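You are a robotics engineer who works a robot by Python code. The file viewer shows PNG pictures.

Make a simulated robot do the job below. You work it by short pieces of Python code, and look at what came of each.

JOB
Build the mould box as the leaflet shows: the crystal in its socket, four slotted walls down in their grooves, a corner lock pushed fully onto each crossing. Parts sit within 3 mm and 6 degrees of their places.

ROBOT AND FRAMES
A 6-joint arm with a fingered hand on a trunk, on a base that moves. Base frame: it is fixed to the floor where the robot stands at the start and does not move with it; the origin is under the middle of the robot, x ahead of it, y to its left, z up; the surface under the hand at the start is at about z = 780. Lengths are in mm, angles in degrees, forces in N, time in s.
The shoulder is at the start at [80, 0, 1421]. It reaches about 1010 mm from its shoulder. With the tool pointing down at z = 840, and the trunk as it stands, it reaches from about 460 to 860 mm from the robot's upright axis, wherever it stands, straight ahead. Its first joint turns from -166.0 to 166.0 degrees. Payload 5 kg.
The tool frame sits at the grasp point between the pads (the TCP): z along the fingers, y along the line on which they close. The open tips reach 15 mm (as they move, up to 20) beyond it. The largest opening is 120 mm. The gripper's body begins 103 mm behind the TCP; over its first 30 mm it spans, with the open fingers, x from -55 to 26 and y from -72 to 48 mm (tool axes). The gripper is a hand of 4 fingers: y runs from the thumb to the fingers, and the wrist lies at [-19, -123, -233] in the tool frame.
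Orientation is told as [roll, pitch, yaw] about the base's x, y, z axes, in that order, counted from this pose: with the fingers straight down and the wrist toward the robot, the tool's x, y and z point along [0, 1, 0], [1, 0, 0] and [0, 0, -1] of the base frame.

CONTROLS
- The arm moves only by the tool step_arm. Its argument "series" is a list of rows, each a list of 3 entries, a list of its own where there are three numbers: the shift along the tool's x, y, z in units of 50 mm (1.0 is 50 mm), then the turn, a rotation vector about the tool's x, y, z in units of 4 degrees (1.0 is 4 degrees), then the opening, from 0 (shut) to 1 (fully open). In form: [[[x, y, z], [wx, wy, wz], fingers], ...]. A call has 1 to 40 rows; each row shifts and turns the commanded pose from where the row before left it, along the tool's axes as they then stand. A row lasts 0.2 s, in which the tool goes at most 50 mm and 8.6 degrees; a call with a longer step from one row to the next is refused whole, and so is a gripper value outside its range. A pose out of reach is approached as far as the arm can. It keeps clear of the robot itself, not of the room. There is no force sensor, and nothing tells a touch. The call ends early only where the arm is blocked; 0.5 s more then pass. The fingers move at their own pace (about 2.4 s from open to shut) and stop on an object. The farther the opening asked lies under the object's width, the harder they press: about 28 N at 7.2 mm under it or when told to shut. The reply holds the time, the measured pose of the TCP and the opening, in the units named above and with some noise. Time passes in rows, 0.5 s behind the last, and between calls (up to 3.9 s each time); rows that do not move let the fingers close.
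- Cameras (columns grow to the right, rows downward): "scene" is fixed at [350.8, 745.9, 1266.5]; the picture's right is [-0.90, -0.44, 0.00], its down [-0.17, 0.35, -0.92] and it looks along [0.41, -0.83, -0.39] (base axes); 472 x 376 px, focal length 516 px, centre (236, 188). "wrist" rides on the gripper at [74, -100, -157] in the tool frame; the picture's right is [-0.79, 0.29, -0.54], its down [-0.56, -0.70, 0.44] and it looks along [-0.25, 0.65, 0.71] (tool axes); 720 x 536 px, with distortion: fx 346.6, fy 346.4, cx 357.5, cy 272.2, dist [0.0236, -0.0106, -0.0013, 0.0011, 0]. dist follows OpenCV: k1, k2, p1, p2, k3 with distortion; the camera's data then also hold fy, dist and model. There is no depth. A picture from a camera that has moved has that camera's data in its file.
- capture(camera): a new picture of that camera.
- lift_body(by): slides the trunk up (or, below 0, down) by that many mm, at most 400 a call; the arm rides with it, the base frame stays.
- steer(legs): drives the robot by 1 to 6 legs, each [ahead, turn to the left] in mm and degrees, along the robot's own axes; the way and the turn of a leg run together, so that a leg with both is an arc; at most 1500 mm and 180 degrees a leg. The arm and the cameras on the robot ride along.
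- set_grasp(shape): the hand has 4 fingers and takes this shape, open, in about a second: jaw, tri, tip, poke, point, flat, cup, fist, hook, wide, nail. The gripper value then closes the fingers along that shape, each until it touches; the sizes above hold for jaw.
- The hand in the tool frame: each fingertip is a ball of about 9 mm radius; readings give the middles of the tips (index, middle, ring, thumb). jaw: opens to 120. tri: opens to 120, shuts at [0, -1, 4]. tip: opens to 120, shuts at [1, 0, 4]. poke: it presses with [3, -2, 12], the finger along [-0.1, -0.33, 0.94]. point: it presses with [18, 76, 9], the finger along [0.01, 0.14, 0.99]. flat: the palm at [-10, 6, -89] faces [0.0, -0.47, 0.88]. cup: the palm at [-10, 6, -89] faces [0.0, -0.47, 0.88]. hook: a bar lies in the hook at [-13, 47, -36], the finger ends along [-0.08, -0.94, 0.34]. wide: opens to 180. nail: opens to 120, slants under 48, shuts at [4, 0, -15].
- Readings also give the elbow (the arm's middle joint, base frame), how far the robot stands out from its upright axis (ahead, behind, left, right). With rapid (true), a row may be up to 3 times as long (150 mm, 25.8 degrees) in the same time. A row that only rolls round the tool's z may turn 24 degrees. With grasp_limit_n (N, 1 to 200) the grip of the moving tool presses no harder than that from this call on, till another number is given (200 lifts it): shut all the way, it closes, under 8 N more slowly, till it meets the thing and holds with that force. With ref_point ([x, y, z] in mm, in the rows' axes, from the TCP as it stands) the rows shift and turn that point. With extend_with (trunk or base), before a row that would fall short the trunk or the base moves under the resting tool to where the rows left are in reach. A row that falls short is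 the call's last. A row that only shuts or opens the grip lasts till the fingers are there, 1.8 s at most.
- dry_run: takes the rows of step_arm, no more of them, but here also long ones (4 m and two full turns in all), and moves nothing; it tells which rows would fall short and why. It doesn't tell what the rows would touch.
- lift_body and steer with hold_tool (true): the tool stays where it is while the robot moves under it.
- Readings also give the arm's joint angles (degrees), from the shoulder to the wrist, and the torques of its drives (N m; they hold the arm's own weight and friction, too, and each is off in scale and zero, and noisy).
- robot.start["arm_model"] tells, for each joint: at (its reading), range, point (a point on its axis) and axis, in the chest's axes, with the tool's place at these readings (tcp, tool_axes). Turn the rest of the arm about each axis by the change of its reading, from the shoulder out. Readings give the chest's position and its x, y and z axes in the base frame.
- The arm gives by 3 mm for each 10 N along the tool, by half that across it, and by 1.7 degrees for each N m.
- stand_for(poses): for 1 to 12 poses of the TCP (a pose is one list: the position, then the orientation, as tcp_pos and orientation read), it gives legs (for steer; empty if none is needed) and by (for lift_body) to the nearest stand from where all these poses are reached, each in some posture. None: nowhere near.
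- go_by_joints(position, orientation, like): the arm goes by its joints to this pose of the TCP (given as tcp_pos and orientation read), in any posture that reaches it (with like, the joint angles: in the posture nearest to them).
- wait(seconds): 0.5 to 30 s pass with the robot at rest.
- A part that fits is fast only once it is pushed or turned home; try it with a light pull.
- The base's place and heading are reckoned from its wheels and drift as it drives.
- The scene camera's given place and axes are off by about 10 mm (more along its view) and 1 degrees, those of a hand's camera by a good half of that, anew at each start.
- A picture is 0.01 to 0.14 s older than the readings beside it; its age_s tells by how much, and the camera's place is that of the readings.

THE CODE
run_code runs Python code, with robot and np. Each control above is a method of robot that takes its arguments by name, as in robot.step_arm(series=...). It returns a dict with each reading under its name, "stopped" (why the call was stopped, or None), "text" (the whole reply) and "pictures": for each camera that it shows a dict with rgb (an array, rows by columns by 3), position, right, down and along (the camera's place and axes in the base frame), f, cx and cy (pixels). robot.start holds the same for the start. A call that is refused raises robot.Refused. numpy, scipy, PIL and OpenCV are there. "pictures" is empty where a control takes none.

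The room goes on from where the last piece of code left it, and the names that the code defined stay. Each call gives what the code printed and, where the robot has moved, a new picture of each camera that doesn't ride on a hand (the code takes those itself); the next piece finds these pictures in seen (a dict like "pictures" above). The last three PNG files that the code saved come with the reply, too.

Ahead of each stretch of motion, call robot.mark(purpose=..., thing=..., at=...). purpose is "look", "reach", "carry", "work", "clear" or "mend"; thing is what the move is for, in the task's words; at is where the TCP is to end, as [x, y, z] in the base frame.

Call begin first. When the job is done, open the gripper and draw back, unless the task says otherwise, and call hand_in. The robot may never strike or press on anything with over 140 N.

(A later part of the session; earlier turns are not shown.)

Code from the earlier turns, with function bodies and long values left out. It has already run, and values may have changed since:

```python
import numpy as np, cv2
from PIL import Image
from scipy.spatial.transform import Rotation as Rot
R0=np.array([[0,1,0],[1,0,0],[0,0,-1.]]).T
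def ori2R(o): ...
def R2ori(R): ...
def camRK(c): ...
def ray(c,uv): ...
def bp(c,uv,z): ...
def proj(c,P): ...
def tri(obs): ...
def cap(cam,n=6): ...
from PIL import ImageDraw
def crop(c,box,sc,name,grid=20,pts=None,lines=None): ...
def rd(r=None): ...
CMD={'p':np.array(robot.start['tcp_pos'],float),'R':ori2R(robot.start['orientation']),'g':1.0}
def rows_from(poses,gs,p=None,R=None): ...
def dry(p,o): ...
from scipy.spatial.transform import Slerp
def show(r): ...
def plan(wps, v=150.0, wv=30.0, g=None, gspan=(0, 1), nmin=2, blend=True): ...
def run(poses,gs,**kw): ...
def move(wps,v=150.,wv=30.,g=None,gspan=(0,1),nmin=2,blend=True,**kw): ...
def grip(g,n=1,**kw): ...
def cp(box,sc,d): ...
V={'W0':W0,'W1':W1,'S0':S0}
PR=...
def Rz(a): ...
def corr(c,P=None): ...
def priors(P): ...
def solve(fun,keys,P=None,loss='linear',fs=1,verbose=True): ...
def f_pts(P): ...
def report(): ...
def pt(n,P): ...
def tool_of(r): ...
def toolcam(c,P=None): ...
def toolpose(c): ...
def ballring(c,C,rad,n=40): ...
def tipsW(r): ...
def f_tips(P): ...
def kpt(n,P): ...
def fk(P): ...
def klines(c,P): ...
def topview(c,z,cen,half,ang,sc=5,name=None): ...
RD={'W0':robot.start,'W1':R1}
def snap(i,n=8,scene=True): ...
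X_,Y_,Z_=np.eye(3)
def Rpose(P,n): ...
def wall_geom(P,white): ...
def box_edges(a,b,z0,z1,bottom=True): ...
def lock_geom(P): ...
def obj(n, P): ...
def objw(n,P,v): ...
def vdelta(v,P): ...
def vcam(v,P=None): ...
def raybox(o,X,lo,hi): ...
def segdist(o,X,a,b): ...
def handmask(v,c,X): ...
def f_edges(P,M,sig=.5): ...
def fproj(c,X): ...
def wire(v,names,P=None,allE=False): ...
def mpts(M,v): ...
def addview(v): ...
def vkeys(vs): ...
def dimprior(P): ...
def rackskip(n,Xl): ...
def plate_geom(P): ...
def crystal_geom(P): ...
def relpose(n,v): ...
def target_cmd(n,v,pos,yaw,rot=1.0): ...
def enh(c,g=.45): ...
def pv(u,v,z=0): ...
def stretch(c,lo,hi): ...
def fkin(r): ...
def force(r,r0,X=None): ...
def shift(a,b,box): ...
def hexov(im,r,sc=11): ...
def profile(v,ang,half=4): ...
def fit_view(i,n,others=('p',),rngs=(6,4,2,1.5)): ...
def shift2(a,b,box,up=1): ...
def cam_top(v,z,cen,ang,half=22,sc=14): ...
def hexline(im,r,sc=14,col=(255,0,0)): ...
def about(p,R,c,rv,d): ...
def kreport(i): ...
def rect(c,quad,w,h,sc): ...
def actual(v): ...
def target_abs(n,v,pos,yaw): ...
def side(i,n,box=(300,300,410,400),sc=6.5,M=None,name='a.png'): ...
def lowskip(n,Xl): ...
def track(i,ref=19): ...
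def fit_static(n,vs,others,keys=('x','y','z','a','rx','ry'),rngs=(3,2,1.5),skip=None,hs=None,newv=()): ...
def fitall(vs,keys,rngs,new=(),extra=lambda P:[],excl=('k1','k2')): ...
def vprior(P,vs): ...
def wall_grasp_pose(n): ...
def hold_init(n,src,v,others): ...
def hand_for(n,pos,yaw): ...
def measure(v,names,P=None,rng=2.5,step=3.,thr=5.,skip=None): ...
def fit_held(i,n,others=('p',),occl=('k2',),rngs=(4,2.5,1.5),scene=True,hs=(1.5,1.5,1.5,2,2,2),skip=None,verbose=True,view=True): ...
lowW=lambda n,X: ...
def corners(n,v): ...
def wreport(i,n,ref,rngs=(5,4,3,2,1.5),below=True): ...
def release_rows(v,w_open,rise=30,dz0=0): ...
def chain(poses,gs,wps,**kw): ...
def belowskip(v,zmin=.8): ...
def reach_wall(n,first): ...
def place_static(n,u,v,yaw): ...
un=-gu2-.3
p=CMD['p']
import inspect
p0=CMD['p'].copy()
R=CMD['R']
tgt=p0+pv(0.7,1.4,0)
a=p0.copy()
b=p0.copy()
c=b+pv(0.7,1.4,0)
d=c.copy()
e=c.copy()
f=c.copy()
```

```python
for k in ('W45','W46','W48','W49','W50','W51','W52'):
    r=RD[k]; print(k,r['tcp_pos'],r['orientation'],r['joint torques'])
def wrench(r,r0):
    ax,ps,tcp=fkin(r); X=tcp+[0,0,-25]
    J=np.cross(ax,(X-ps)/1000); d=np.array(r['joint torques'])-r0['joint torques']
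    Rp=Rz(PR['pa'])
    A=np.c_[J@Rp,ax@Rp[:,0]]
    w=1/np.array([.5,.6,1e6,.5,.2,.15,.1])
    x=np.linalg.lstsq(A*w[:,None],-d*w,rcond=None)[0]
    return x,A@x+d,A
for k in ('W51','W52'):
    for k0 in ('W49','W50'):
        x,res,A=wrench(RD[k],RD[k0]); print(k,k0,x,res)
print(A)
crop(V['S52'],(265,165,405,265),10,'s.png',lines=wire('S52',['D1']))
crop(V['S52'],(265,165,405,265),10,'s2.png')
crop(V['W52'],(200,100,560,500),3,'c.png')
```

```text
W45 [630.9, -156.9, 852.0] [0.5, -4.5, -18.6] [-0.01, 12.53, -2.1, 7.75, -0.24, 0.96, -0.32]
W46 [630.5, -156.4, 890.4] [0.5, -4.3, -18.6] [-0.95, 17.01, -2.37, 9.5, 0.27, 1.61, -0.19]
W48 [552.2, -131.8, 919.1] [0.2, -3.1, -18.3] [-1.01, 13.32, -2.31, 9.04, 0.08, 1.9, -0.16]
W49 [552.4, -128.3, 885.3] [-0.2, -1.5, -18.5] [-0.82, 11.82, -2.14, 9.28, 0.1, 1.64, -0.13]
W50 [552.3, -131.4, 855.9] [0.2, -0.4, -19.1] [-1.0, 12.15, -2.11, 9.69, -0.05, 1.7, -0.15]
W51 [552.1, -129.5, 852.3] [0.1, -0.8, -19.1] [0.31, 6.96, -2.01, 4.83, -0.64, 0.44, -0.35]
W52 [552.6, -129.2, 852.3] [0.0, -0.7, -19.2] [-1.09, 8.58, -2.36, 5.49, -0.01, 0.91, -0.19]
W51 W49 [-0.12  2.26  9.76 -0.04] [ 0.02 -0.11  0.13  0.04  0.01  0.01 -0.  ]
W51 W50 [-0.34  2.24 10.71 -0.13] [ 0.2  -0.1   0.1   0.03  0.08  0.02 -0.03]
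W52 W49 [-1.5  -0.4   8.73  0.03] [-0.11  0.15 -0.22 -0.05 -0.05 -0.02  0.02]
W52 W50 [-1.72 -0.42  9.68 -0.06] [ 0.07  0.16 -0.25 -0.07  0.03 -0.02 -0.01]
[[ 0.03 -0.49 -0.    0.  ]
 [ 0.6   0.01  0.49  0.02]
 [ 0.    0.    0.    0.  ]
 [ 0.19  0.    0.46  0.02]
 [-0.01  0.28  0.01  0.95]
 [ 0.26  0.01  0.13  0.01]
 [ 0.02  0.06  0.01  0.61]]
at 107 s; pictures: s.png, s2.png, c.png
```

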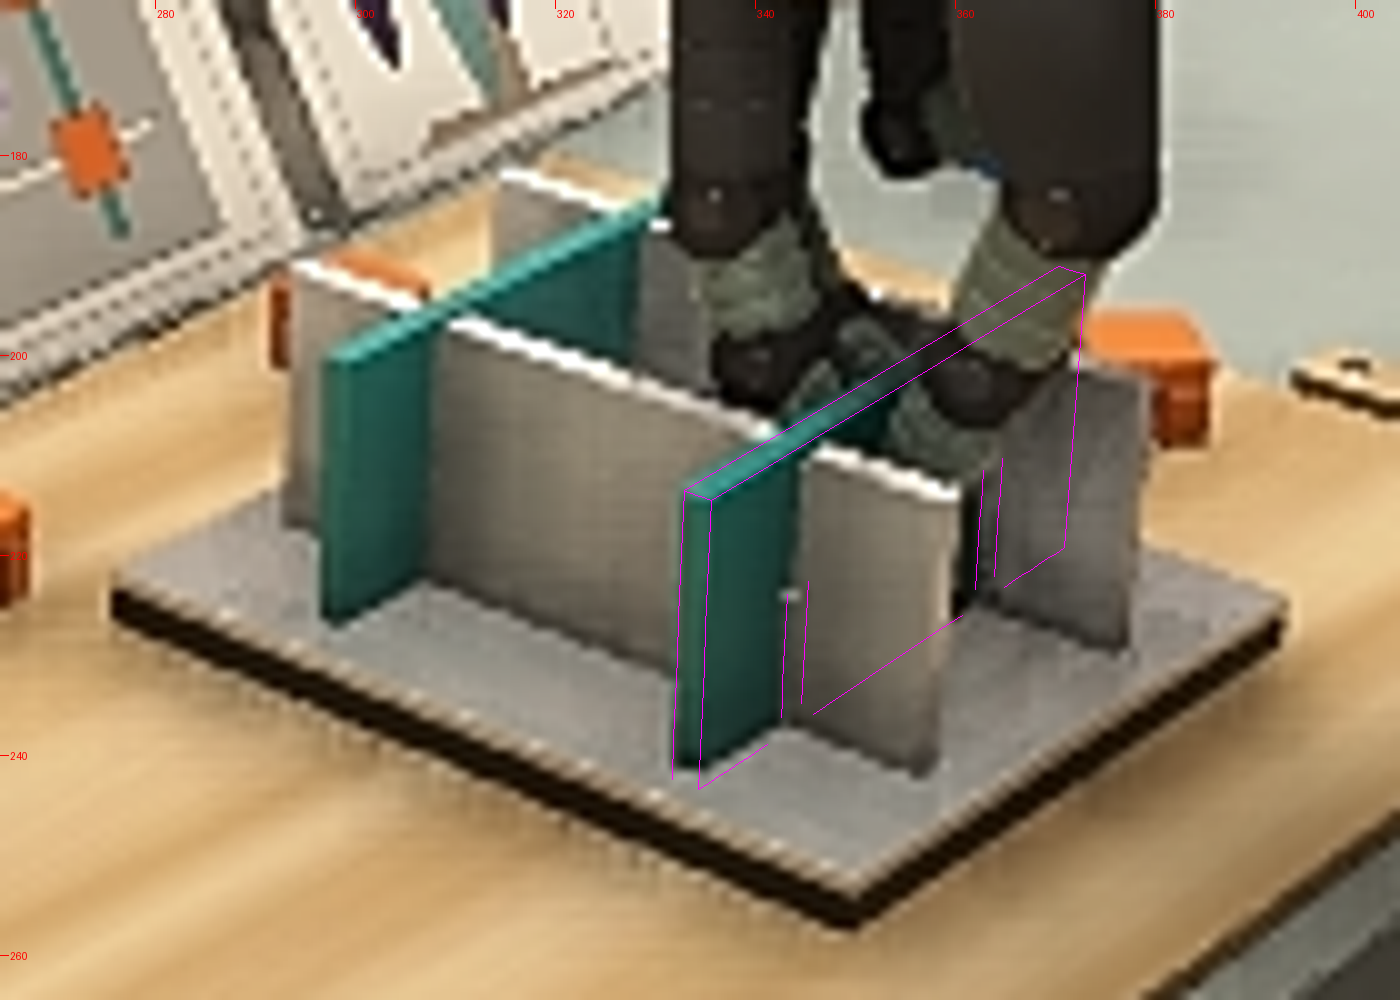

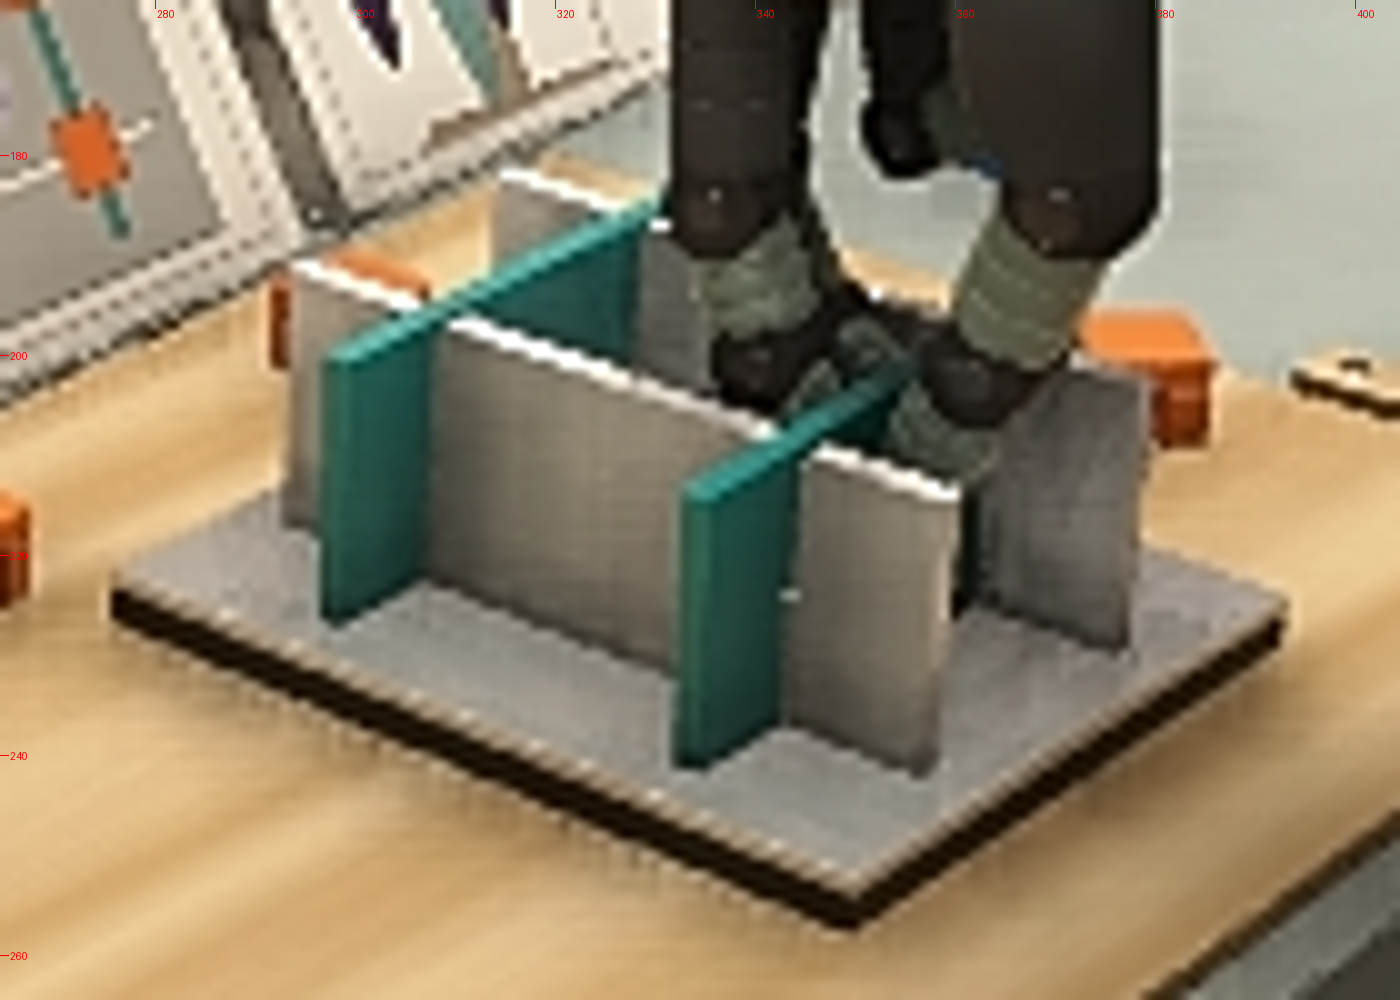

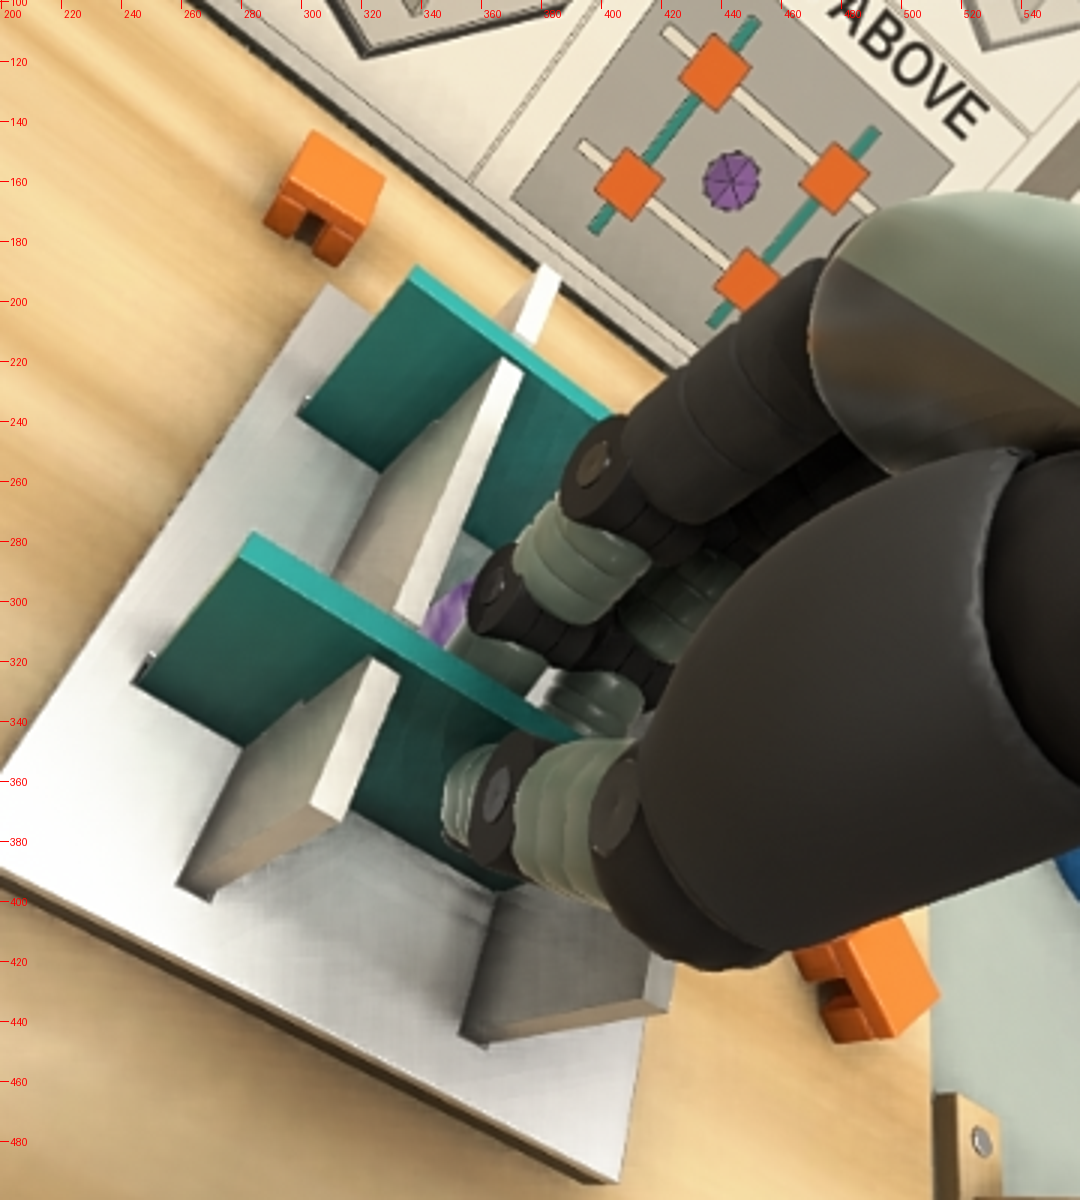

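```python
pt,Rt=target_cmd('D1','W52',(-41.9,0.3,1.0),0.0)
print(pt,R2ori(Rt))
pt[2]+=6.0   # spring deflection goes when unloaded
robot.mark(purpose='mend',thing='near slotted wall: level it over its groove',at=[float(x) for x in pt])
p0=CMD['p'].copy(); R=CMD['R']
a=p0+[0,0,3]; b=p0+[0,0,6]
Rm=Slerp([0,1],Rot.from_matrix(np.array([R,Rt])))(.5).as_matrix()
r=run([(a,R),(b,R),((b+pt)/2,Rm),(pt,Rt)],[0]*4)
snap(53); wreport(53,'D1','W49')
```

```text
[ 553.54 -129.57  849.55] [  1.86  -0.8  -19.13]
t 107.7 tcp [552.7, -130.8, 855.6] ori [1.7, -0.6, -19.1] w 2.2 stopped None
  cmd [ 553.54 -129.57  855.55] [  1.86  -0.8  -19.13] tips [[10.7, 8.2, 4.9], [-12.1, 7.5, 4.3], [-33.2, -5.4, -78.3], [-0.1, -11.6, 2.7]]
  q [18.2, -1.3, 0.0, 110.2, 0.8, -71.1, 1.5] tau [-0.6, 12.56, -1.94, 10.53, 0.23, 1.58, -0.13]
mount [  73.2   -99.73 -157.45]
rms 0.57 589 D1x=-2.31(0.21) D1y=-1.61(0.15) D1z=-52.80(0.44) D1a=0.49(0.19) D1rx=-1.42(0.22) D1ry=1.55(0.17) W53_0=0.61(0.07) W53_1=1.24(0.05) W53_2=-0.12(0.10) W53_3=-0.14(0.05) W53_4=-0.06(0.06) W53_5=0.13(0.03)
W53p 137 0.18 | W53A2 24 0.15 | W53C2 138 0.10 | W53B2 66 0.08 | W53D1 175 0.15 | S53D1 37 0.13
in plate frame [-43.03   0.71   0.98] [ 0.21  0.6  -0.18]  hand-cmd [ 0.08  0.19 -0.42]
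bottom ends [array([-42.83,  63.02,   1.22]), array([-43.23, -61.6 ,   0.75])]
force [ 1.98  0.12 -3.64]
at 108 s; pictures: scene, c.png
```

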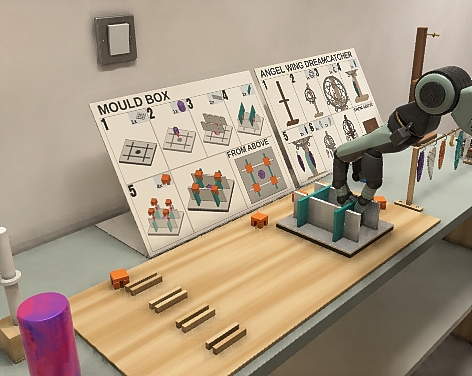

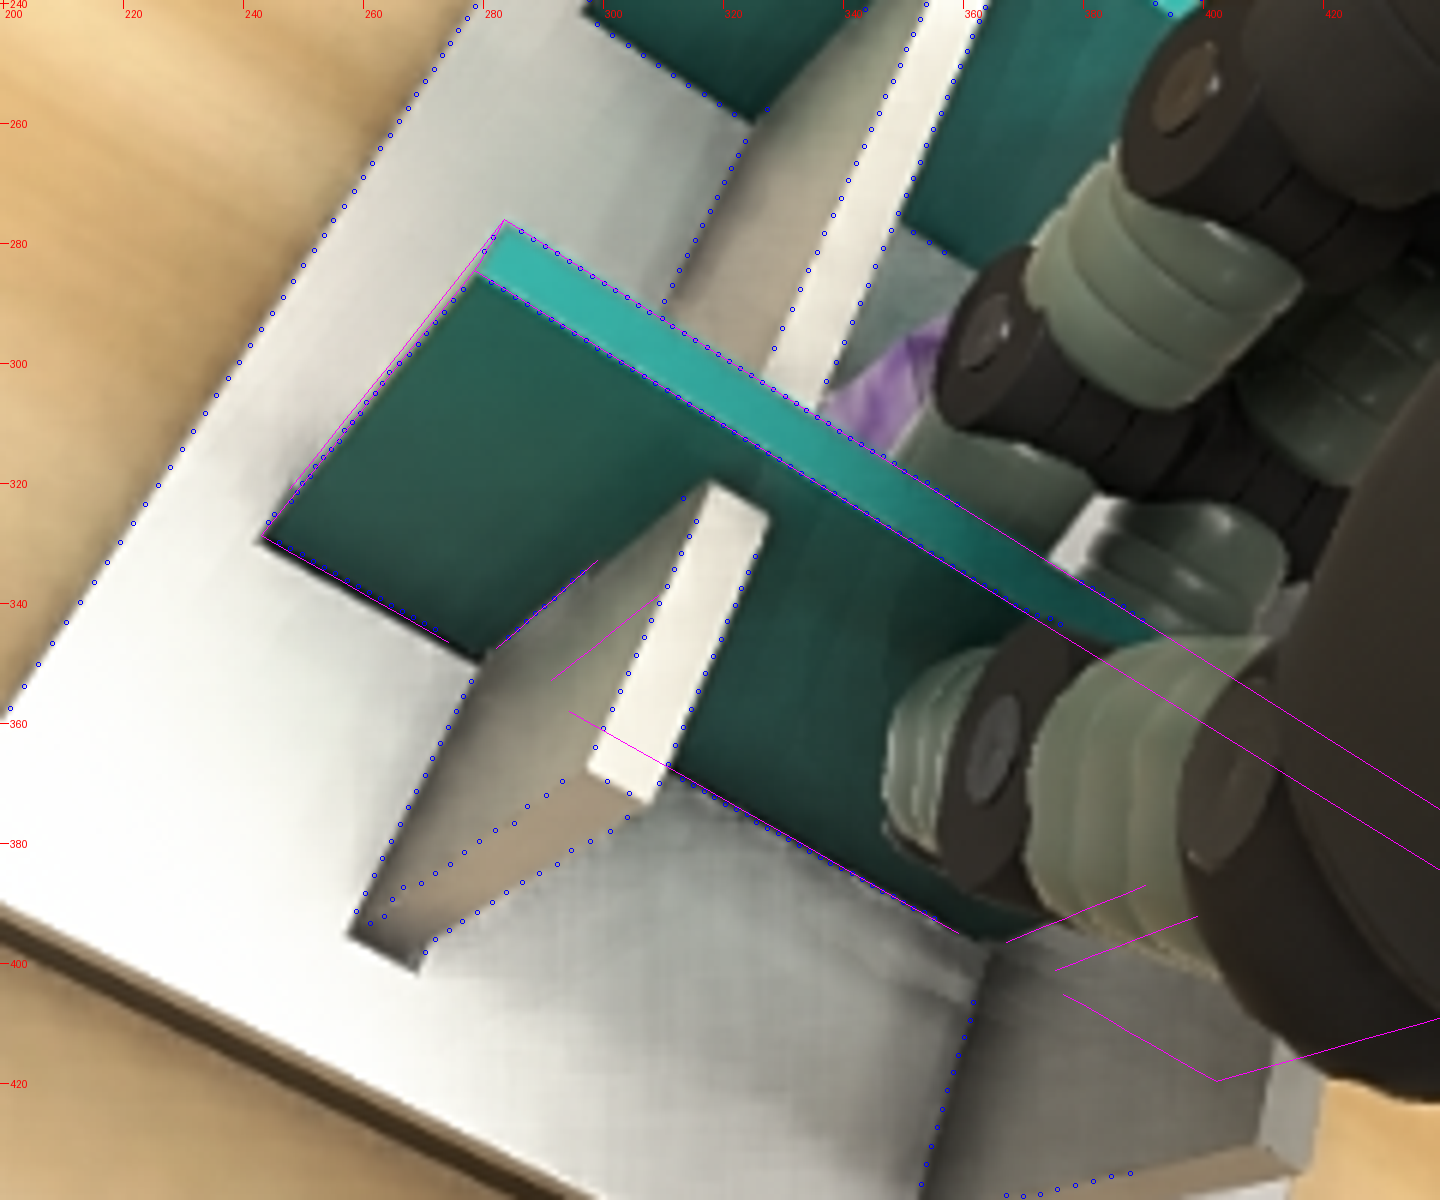

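```python
p0=CMD['p'].copy(); R=CMD['R']
q=p0+pv(0.9,-0.3,0)
robot.mark(purpose='work',thing='near slotted wall: push it down into its groove',at=[float(q[0]),float(q[1]),846.])
ps=[np.r_[q[:2],z] for z in (855,853,851,849,847,846)]
r=run([(x,R) for x in ps],[0]*len(ps))
snap(54); wreport(54,'D1','W49')
```

```text
t 109.0 tcp [553.9, -131.6, 851.8] ori [1.6, -1.0, -19.1] w 3.9 stopped None
  cmd [ 554.3  -130.14  846.  ] [  1.86  -0.8  -19.13] tips [[10.8, 7.0, 3.9], [-11.2, 7.6, 4.9], [-33.2, -5.4, -78.3], [-0.1, -11.6, 2.7]]
  q [18.3, -1.2, 0.0, 109.2, 0.9, -70.0, 1.4] tau [-1.96, 8.99, -2.18, 5.49, 0.4, 1.18, -0.17]
mount [  74.02  -99.74 -157.66]
rms 0.64 572 D1x=-2.16(0.43) D1y=-0.35(0.23) D1z=-51.99(0.53) D1a=1.11(0.22) D1rx=0.42(0.28) D1ry=1.16(0.52) W54_0=0.34(0.08) W54_1=-0.80(0.06) W54_2=-0.19(0.11) W54_3=-0.05(0.05) W54_4=-0.02(0.06) W54_5=0.01(0.03)
W54p 167 0.24 | W54A2 22 0.36 | W54C2 147 0.08 | W54B2 66 0.17 | W54D1 123 0.05 | S54D1 35 0.15
in plate frame [-41.42   0.84  -2.28] [2.13 0.05 0.35]  hand-cmd [ 0.21 -0.78  5.03]
bottom ends [array([-41.8 ,  63.1 ,   0.04]), array([-41.04, -61.42,  -4.59])]
force [-2.86 -1.95  9.34]
at 109 s; pictures: scene, c.png
```

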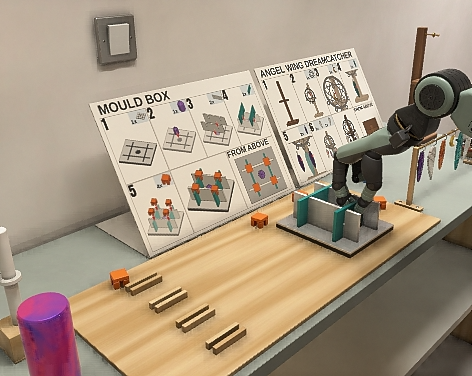

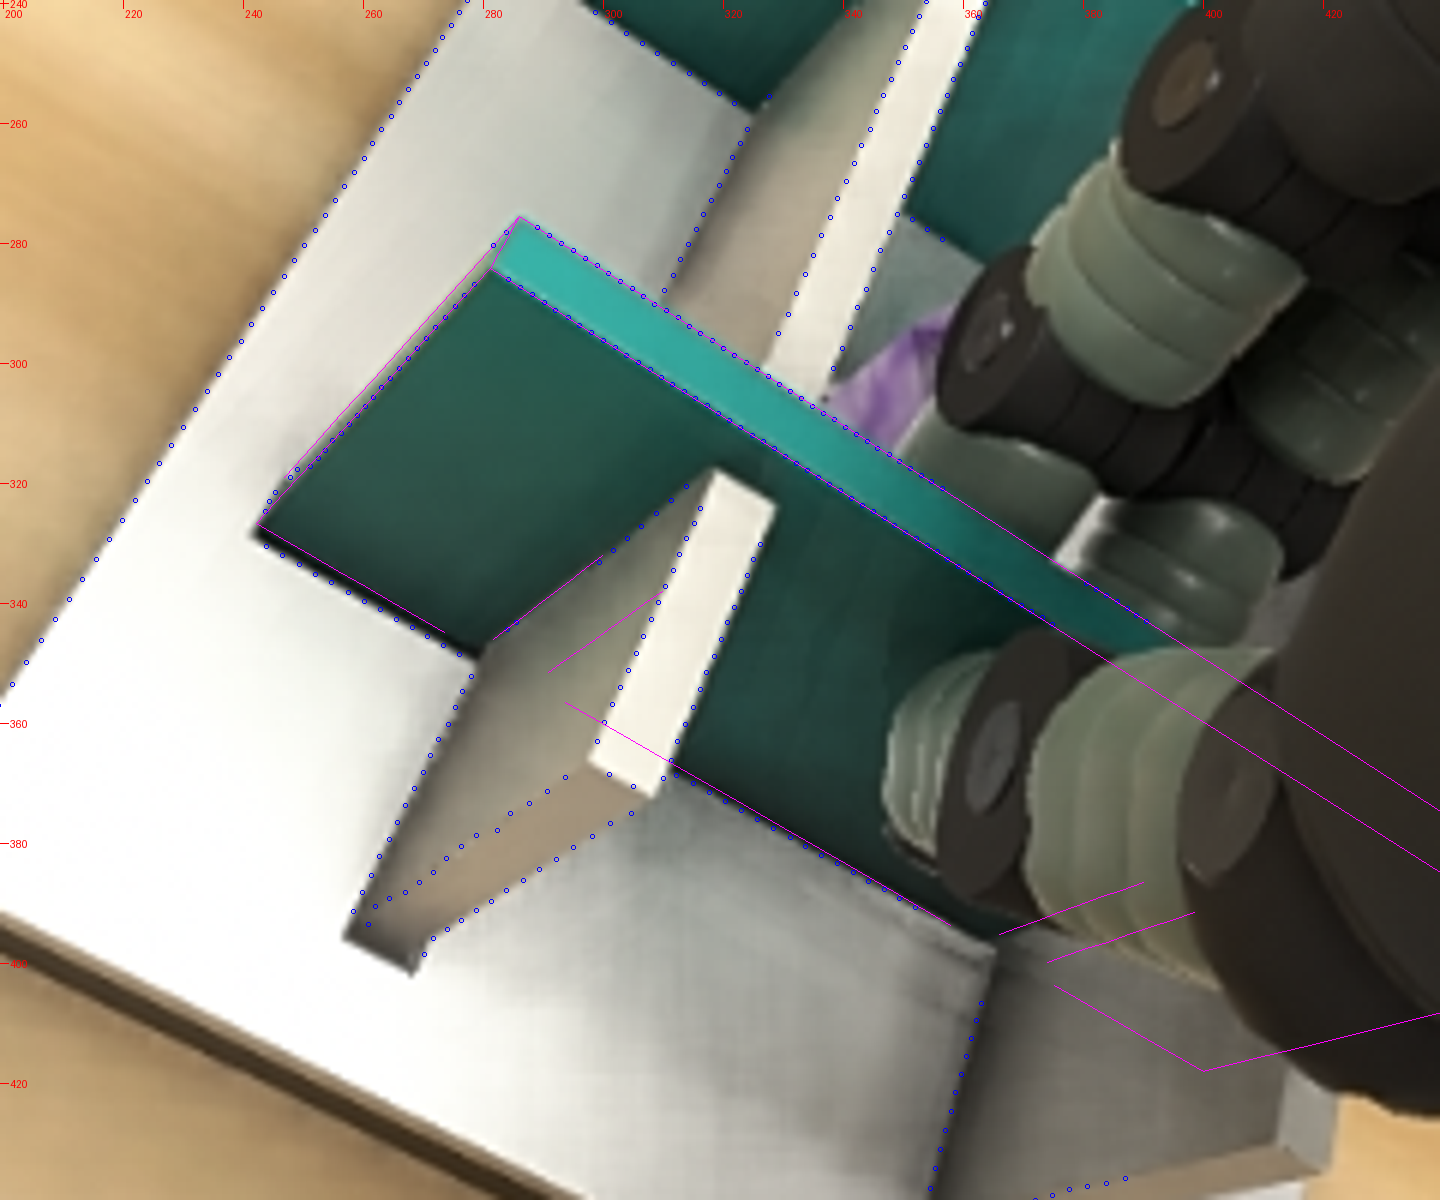

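```python
def hand_for2(n,pos,eul,dl=(0,0,0)):
    Rl=Rpose(PR,n); tl=np.array([PR[n+k] for k in 'xyz'])+dl; _,_,Rp,tp=obj('p',PR)
    Mh=Rp@Rot.from_euler('xyz',eul,degrees=True).as_matrix()@Rl.T; return tp+Rp@np.array(pos,float)-Mh@tl,Mh@R0
pa_,Ra_=actual('W54'); print('actual',pa_,R2ori(Ra_))
ph_,Rh_=hand_for2('D1',(-41.9,-0.3,-0.35),(0.75,0.1,0.1),(0,0,-0.8)); print(ph_,R2ori(Rh_))
Rt=Rh_@Ra_.T@CMD['R']; pt=ph_-np.array([0.08,0.19,-0.42]); print(pt,R2ori(Rt))
robot.mark(purpose='mend',thing='near slotted wall: slide it against the end of its groove',at=[float(x) for x in pt])
p0=CMD['p'].copy(); R=CMD['R']
a=p0+[0,0,3]; b=p0+[0,0,6]
Rm=Slerp([0,1],Rot.from_matrix(np.array([R,Rt])))(.5).as_matrix()
r=run([(a,R),(b,R),((b+pt)/2+[0,0,.5],Rm),(pt,Rt)],[0]*4)
snap(55); wreport(55,'D1','W49')
```

```text
actual [ 554.5  -130.92  851.03] [  1.73  -1.07 -19.  ]
[ 554.11 -130.68  853.77] [  0.35  -1.05 -19.23]
[ 554.03 -130.87  854.19] [  0.48  -0.78 -19.36]
t 110.2 tcp [554.0, -130.5, 854.7] ori [0.5, -0.8, -19.3] w 3.9 stopped None
  cmd [ 554.03 -130.87  854.19] [  0.48  -0.78 -19.36] tips [[10.8, 7.0, 3.9], [-11.2, 7.6, 4.9], [-33.2, -5.4, -78.3], [-0.1, -11.6, 2.7]]
  q [17.4, -1.1, 0.0, 109.9, -0.8, -71.1, 2.0] tau [-1.82, 13.85, -1.97, 10.05, -0.04, 1.69, -0.09]
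mount [  73.82  -98.93 -157.36]
rms 0.54 495 D1x=-1.65(0.43) D1y=-0.54(0.19) D1z=-52.24(0.55) D1a=1.07(0.20) D1rx=0.01(0.24) D1ry=0.66(0.52) W55_0=-0.17(0.08) W55_1=-0.17(0.07) W55_2=-0.53(0.13) W55_3=0.02(0.06) W55_4=-0.11(0.07) W55_5=0.07(0.04)
W55p 96 0.24 | W55A2 22 0.34 | W55C2 144 0.09 | W55B2 65 0.19 | W55D1 123 0.06 | S55D1 33 0.14
in plate frame [-41.28   0.41  -0.12] [ 0.56 -0.26  0.14]  hand-cmd [ 0.54  0.79 -0.75]
bottom ends [array([-41.44,  62.71,   0.49]), array([-41.12, -61.9 ,  -0.73])]
force [ 0.61 -0.21 -2.66]
at 110 s; pictures: scene, c.png
```

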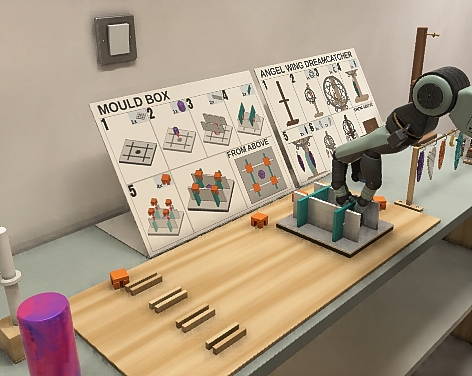

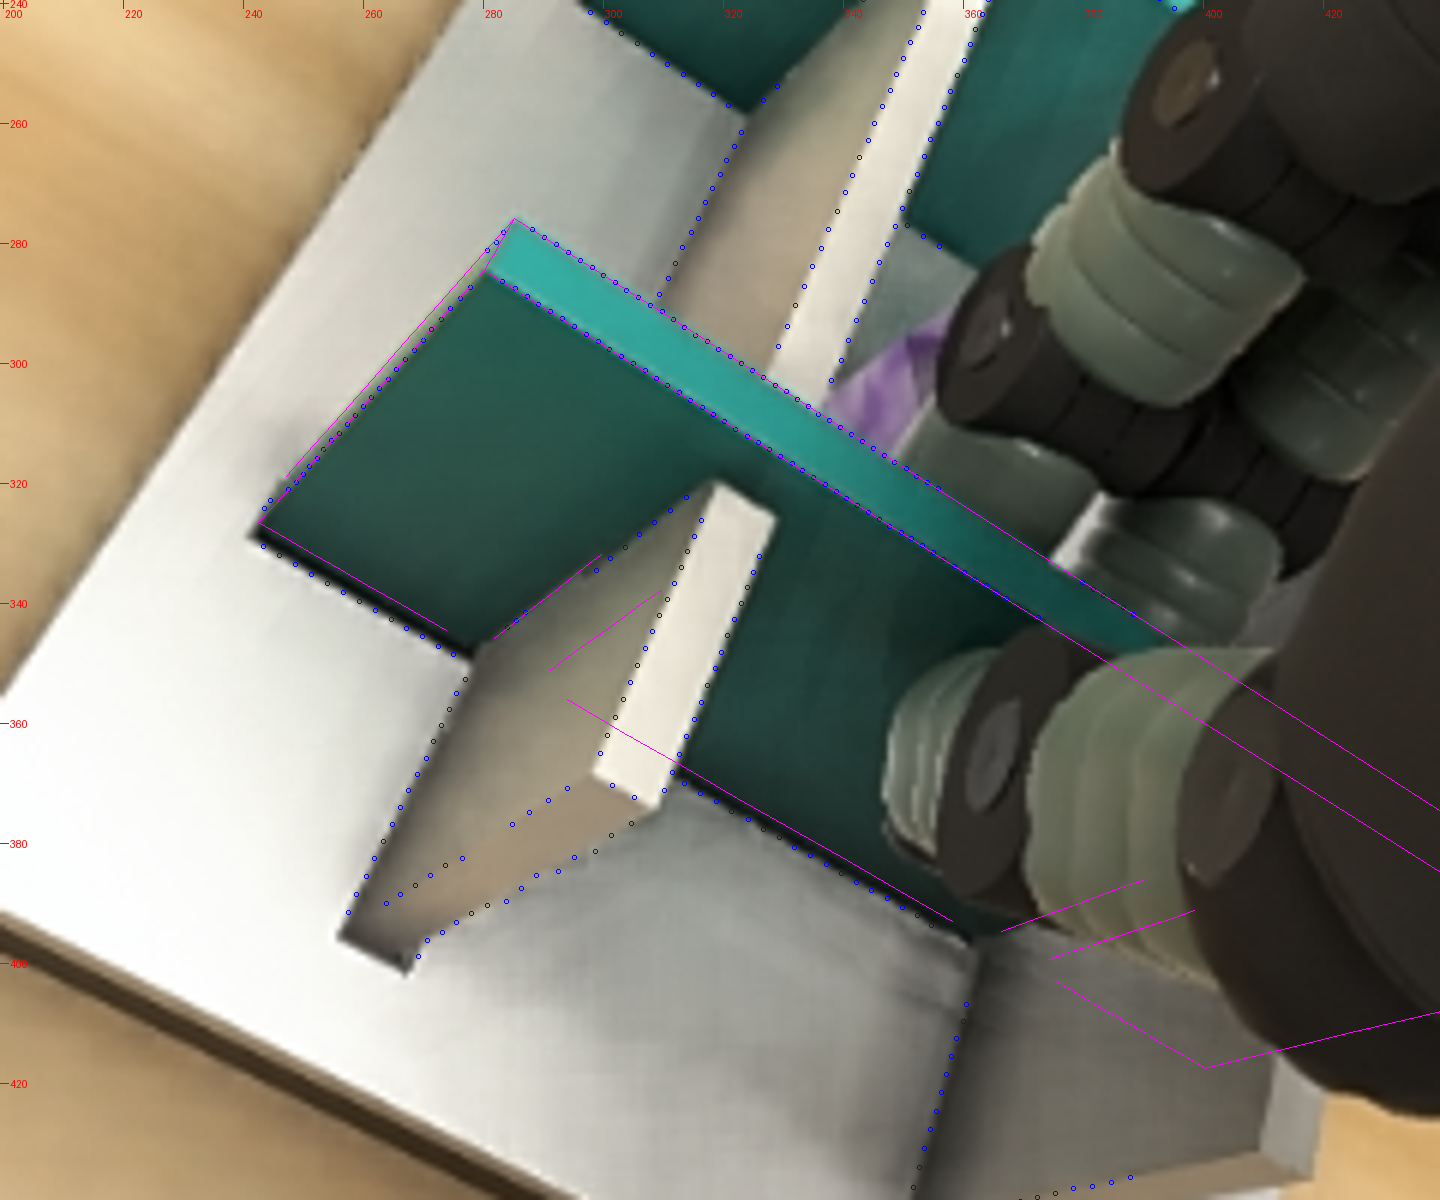

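```python
p0=CMD['p'].copy(); R=CMD['R']
q=p0+pv(-1.0,-0.9,0)
robot.mark(purpose='work',thing='near slotted wall: push it down into its groove',at=[float(q[0]),float(q[1]),846.])
ps=[np.r_[q[:2],z] for z in (854,853,851.5,850,848,846)]
r=run([(x,R) for x in ps],[0]*len(ps))
snap(56); wreport(56,'D1','W49')
```

```text
t 111.6 tcp [552.8, -130.4, 849.3] ori [0.5, -0.9, -19.3] w 3.7 stopped None
  cmd [ 552.79 -131.41  846.  ] [  0.48  -0.78 -19.36] tips [[10.8, 7.0, 3.9], [-11.2, 7.6, 4.9], [-33.2, -5.4, -78.3], [-0.1, -11.6, 2.7]]
  q [17.6, -1.4, 0.0, 109.3, -0.6, -69.9, 1.8] tau [0.09, 9.2, -2.35, 6.8, -0.47, 0.88, -0.31]
mount [  72.1   -99.96 -157.67]
rms 0.51 452 D1x=-2.66(0.50) D1y=-0.13(0.26) D1z=-51.76(0.56) D1a=1.57(0.24) D1rx=0.05(0.31) D1ry=1.62(0.54) W56_0=1.92(0.08) W56_1=0.72(0.07) W56_2=0.52(0.12) W56_3=-0.12(0.07) W56_4=0.06(0.06) W56_5=-0.10(0.03)
W56p 62 0.22 | W56A2 17 0.11 | W56C2 141 0.10 | W56B2 67 0.08 | W56D1 117 0.06 | S56D1 36 0.14
in plate frame [-42.78   0.11  -3.69] [0.39 0.69 0.45]  hand-cmd [1.13 0.97 3.41]
bottom ends [array([-43.26,  62.42,  -3.26]), array([-42.3 , -62.19,  -4.11])]
force [0.35 1.79 5.11]
at 112 s; pictures: scene, c.png
```

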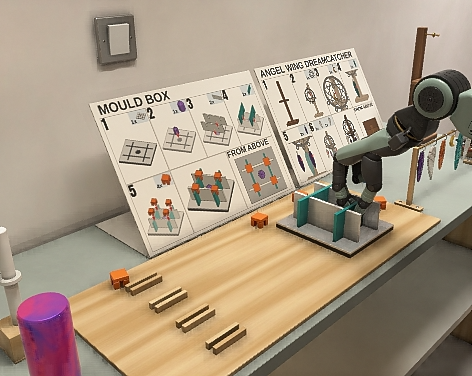

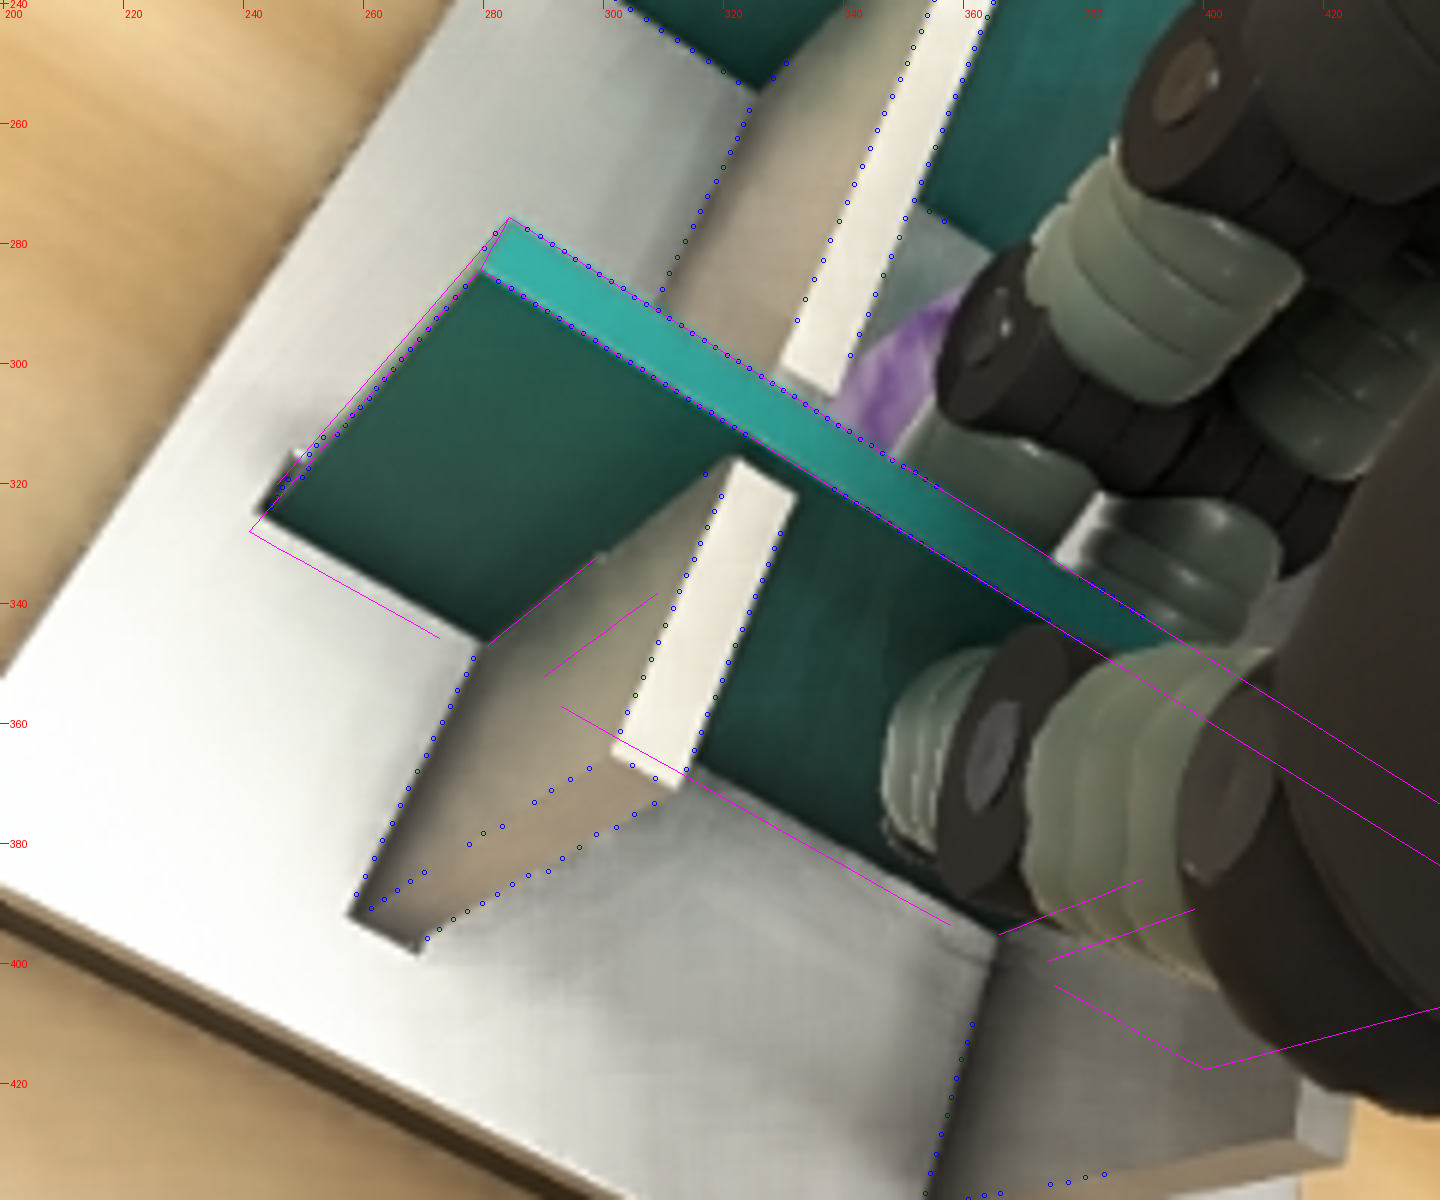

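```python
LK={'E':(728,-105),'F':(693,-250),'G':(528,-297),'J':(850,175)}
Wv=[v for v in V if v[0]=='W' and v+'_0' in PR]
good={}
for n,(x,y) in LK.items():
    good[n]=[]
    X=np.array([[x,y,PR['z0']+12.]])
    for v in Wv:
        c=vcam(v,PR); d=X[0]-c['position']
        if d@c['along']/np.linalg.norm(d)<.6: continue
        uv=proj(c,X)[0]
        if not(25<uv[0]<695 and 25<uv[1]<511): continue
        x0,y0=int(uv[0]),int(uv[1]); im=V[v]['rgb'][y0-25:y0+25,x0-25:x0+25].astype(int)
        o=((im[...,0]>im[...,1]*1.55)&(im[...,0]>im[...,2]*2.5)&(im[...,0]>90)).sum()
        if o>200: good[n].append((v,o,int(np.linalg.norm(d)),x0,y0))
    print(n,good[n])
def sheet(items,name,hw=32,sc=5,cols=4,wires=None,M=None):
    rows=-(-len(items)//cols); S=Image.new('RGB',(cols*2*hw*sc,rows*2*hw*sc))
    for i,(v,x0,y0) in enumerate(items):
        im=crop(V[v],(x0-hw,y0-hw,x0+hw,y0+hw),sc,None,grid=10,lines=wire(v,wires[i]) if wires else None,pts=mpts(M,v) if M and any(m[0]==v for m in M) else None); ImageDraw.Draw(im).text((150,300 if hw*sc*2>310 else 30),v,fill=(0,0,255))
        S.paste(im,((i%cols)*2*hw*sc,(i//cols)*2*hw*sc))
    S.save(name)
it=[]
for n in LK:
    g=sorted(good[n],key=lambda a:-a[1])[:4]; it+=[(a[0],a[3],a[4]) for a in g]
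sheet(it,'a.png')
```

```text
E [('W0', np.int64(370), 722, 523, 481), ('W1', np.int64(461), 414, 396, 392), ('W5', np.int64(848), 327, 367, 232), ('W6', np.int64(839), 313, 397, 234), ('W7', np.int64(798), 311, 404, 231), ('W8', np.int64(793), 311, 404, 231), ('W9', np.int64(751), 311, 405, 232), ('W10', np.int64(721), 313, 406, 232), ('W11', np.int64(773), 311, 404, 232), ('W12', np.int64(749), 312, 405, 231), ('W13', np.int64(777), 312, 406, 231), ('W14', np.int64(799), 310, 405, 231), ('W15', np.int64(817), 310, 405, 231), ('W16', np.int64(840), 310, 405, 231), ('W17', np.int64(852), 309, 406, 230), ('W18', np.int64(999), 291, 334, 193), ('W19', np.int64(994), 290, 336, 190), ('W20', np.int64(997), 289, 339, 189), ('W21', np.int64(1011), 287, 340, 187), ('W22', np.int64(1026), 287, 340, 187), ('W23', np.int64(903), 314, 317, 219), ('W24', np.int64(453), 494, 575, 394), ('W25', np.int64(736), 482, 598, 390), ('W41', np.int64(1019), 454, 608, 453), ('W42', np.int64(1011), 322, 247, 270), ('W43', np.int64(1125), 290, 257, 256), ('W44', np.int64(1141), 272, 270, 239), ('W45', np.int64(1157), 267, 273, 234), ('W46', np.int64(1077), 298, 256, 261), ('W48', np.int64(708), 372, 283, 220), ('W49', np.int64(816), 349, 302, 197), ('W50', np.int64(917), 328, 313, 174), ('W51', np.int64(918), 325, 316, 172), ('W52', np.int64(930), 325, 316, 173), ('W53', np.int64(894), 330, 314, 178), ('W54', np.int64(918), 327, 314, 175), ('W55', np.int64(926), 327, 314, 175), ('W56', np.int64(944), 325, 315, 170)]
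F [('W23', np.int64(413), 348, 435, 321), ('W24', np.int64(340), 620, 650, 440), ('W36', np.int64(1117), 304, 451, 508), ('W41', np.int64(641), 586, 690, 501)]
G [('W48', np.int64(748), 380, 445, 452), ('W49', np.int64(761), 362, 474, 443), ('W50', np.int64(845), 343, 499, 437), ('W51', np.int64(835), 341, 505, 438), ('W52', np.int64(845), 341, 506, 438), ('W53', np.int64(867), 341, 507, 437), ('W54', np.int64(839), 337, 511, 438), ('W55', np.int64(852), 341, 505, 437), ('W56', np.int64(892), 339, 507, 435)]
J [('W1', np.int64(439), 386, 159, 214), ('W2', np.int64(664), 281, 196, 199), ('W3', np.int64(212), 243, 210, 149), ('W35', np.int64(404), 245, 347, 317), ('W41', np.int64(719), 286, 371, 254), ('W47', np.int64(551), 387, 405, 172)]
at 112 s; pictures: a.png
```

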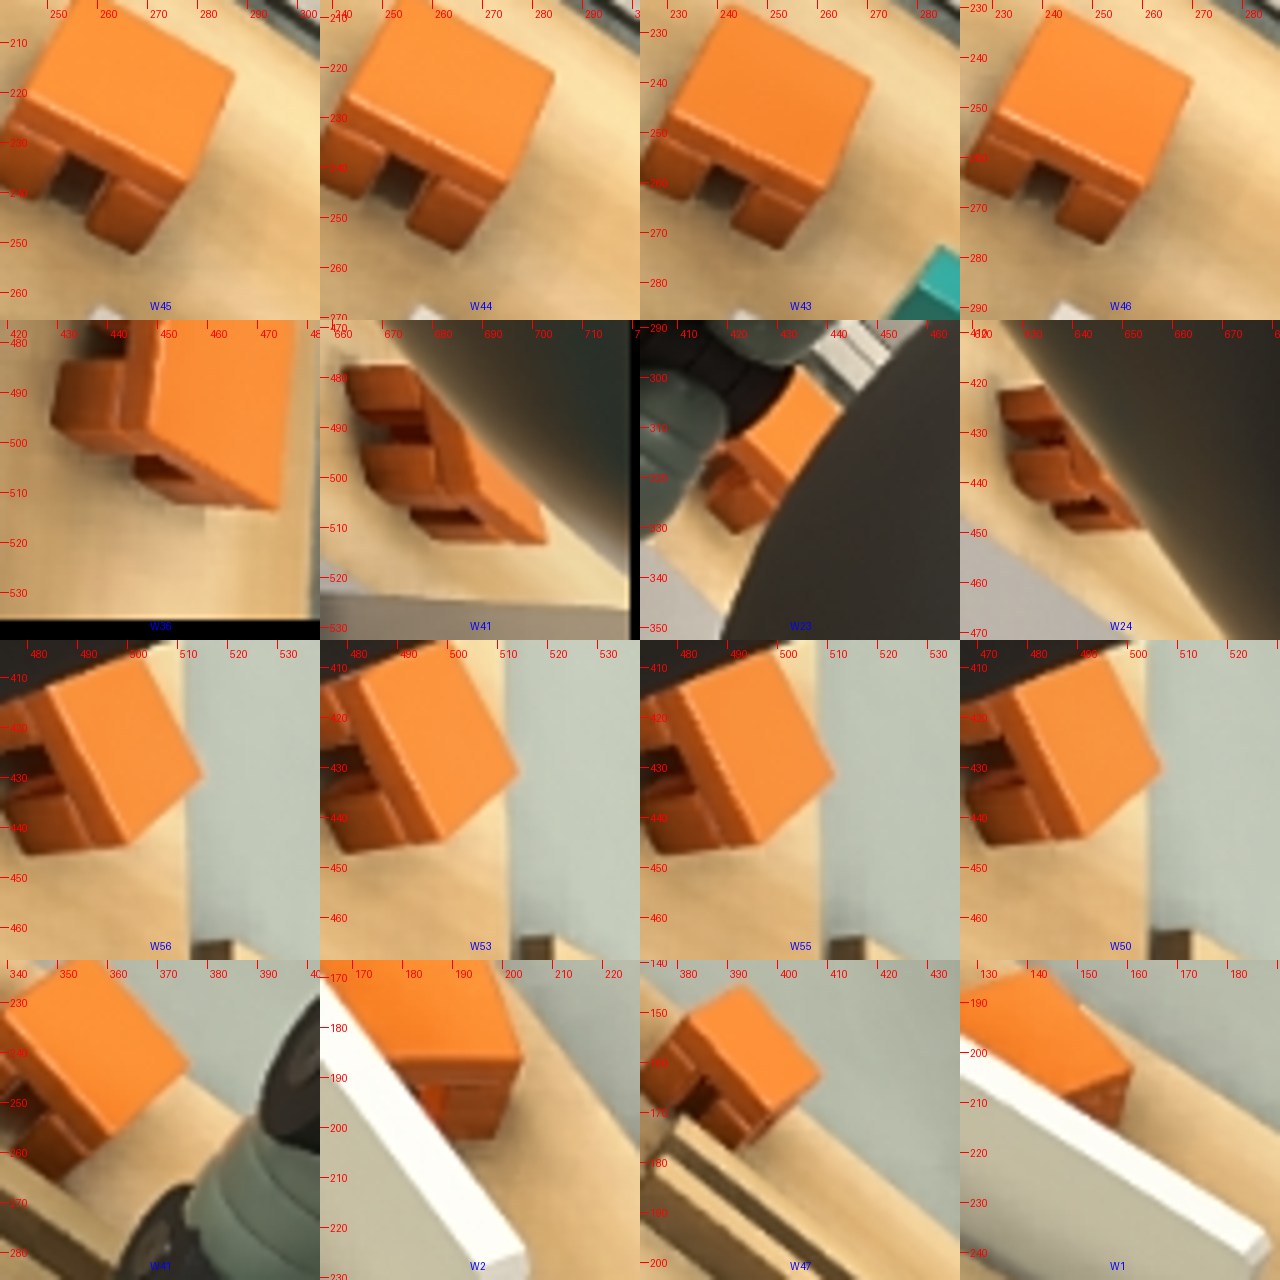

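```python
def lock_geom(P):
    a=P['lw']/2;H=P['lh'];s_=P['ls']/2;E=box_edges(a,a,0,H,False)
    for s in (-1,1):
        for t in (-1,1): E.append(((s*a,t*a,1),(s*a,t*a,H),s*X_,t*Y_,'sil'))
    for s in (-1,1):
        for t in (-1,1):
            E.append(((s*a,t*(s_+1),0),(s*a,t*a,0),s*X_,s*X_)); E.append(((t*(s_+1),s*a,0),(t*a,s*a,0),s*Y_,s*Y_))
    return E,[((-a,-a,0),(a,a,H))]
PR.update(lw=30.,lh=22.,ls=7.)
def corn(v,uvs,h=22):
    c=vcam(v,PR); return np.array([bp(c,u,PR['z0']+h) for u in uvs])
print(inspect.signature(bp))
for n,v,uv in (('E','W45',[(243.5,220.5),(276,238),(285,216)]),('G','W56',[(484,411.5),(499.5,444),(515,430)]),('J','W41',[(339,231),(360.5,257),(376,242.5)]),('F','W36',[(448,477),(445,497),(472,513.5)])):
    C=corn(v,uv); print(n,C,np.linalg.norm(np.diff(C,axis=0),axis=1),[np.degrees(np.arctan2(d[1],d[0])) for d in np.diff(C,axis=0)])
```

```text
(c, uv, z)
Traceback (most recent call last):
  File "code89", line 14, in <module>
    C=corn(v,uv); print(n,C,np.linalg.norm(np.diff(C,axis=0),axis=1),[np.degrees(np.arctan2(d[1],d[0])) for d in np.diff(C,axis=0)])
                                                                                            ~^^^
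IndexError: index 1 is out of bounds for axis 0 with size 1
at 112 s; pictures: none, as the robot has not moved
```

```python
def corn(v,uvs,h=22):
    c=vcam(v,PR); return np.array([np.ravel(bp(c,u,PR['z0']+h)) for u in uvs])
for n,v,uv in (('E','W45',[(243.5,220.5),(276,238),(285,216)]),('G','W56',[(484,411.5),(499.5,444),(515,430)]),('J','W41',[(339,231),(360.5,257),(376,242.5)]),('F','W36',[(448,477),(445,497),(472,513.5)])):
    C=corn(v,uv); D=np.diff(C,axis=0); L=np.linalg.norm(D,axis=1); an=[np.degrees(np.arctan2(d[1],d[0])) for d in D]; print(n,C,L,an)
    a=(an[0]+90+an[1])/2; cen=C[1]+Rz(a)@[14.5,14.5,0]; PR.update({n+'x':cen[0],n+'y':cen[1],n+'a':a}); print(cen,a)
```

```text
E [[ 720.84  -80.7   809.88]
 [ 716.49 -104.71  809.88]
 [ 740.5  -108.7   809.88]] [24.4  24.34] [np.float64(-100.25901544425886), np.float64(-9.429571372412251)]
[733.26 -92.9  809.88] -9.844293408335558
G [[ 540.85 -260.75  809.88]
 [ 519.01 -271.41  809.88]
 [ 530.72 -293.82  809.88]] [24.3  25.29] [np.float64(-153.98162708945128), np.float64(-62.41842487386386)]
[ 538.49 -277.81  809.88] -63.200025981657575
J [[850.83 211.96 809.88]
 [834.89 191.97 809.88]
 [855.05 177.83 809.88]] [25.58 24.63] [np.float64(-128.57590342506455), np.float64(-35.0546626598621)]
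[855.18 194.89 809.88] -36.81528304246333
F [[ 682.93 -231.95  809.88]
 [ 678.23 -243.79  809.88]
 [ 702.   -252.6   809.88]] [12.74 25.34] [np.float64(-111.61683961026974), np.float64(-20.338630405644636)]
[ 696.96 -235.44  809.88] -20.977735007957186
at 112 s; pictures: none, as the robot has not moved
```

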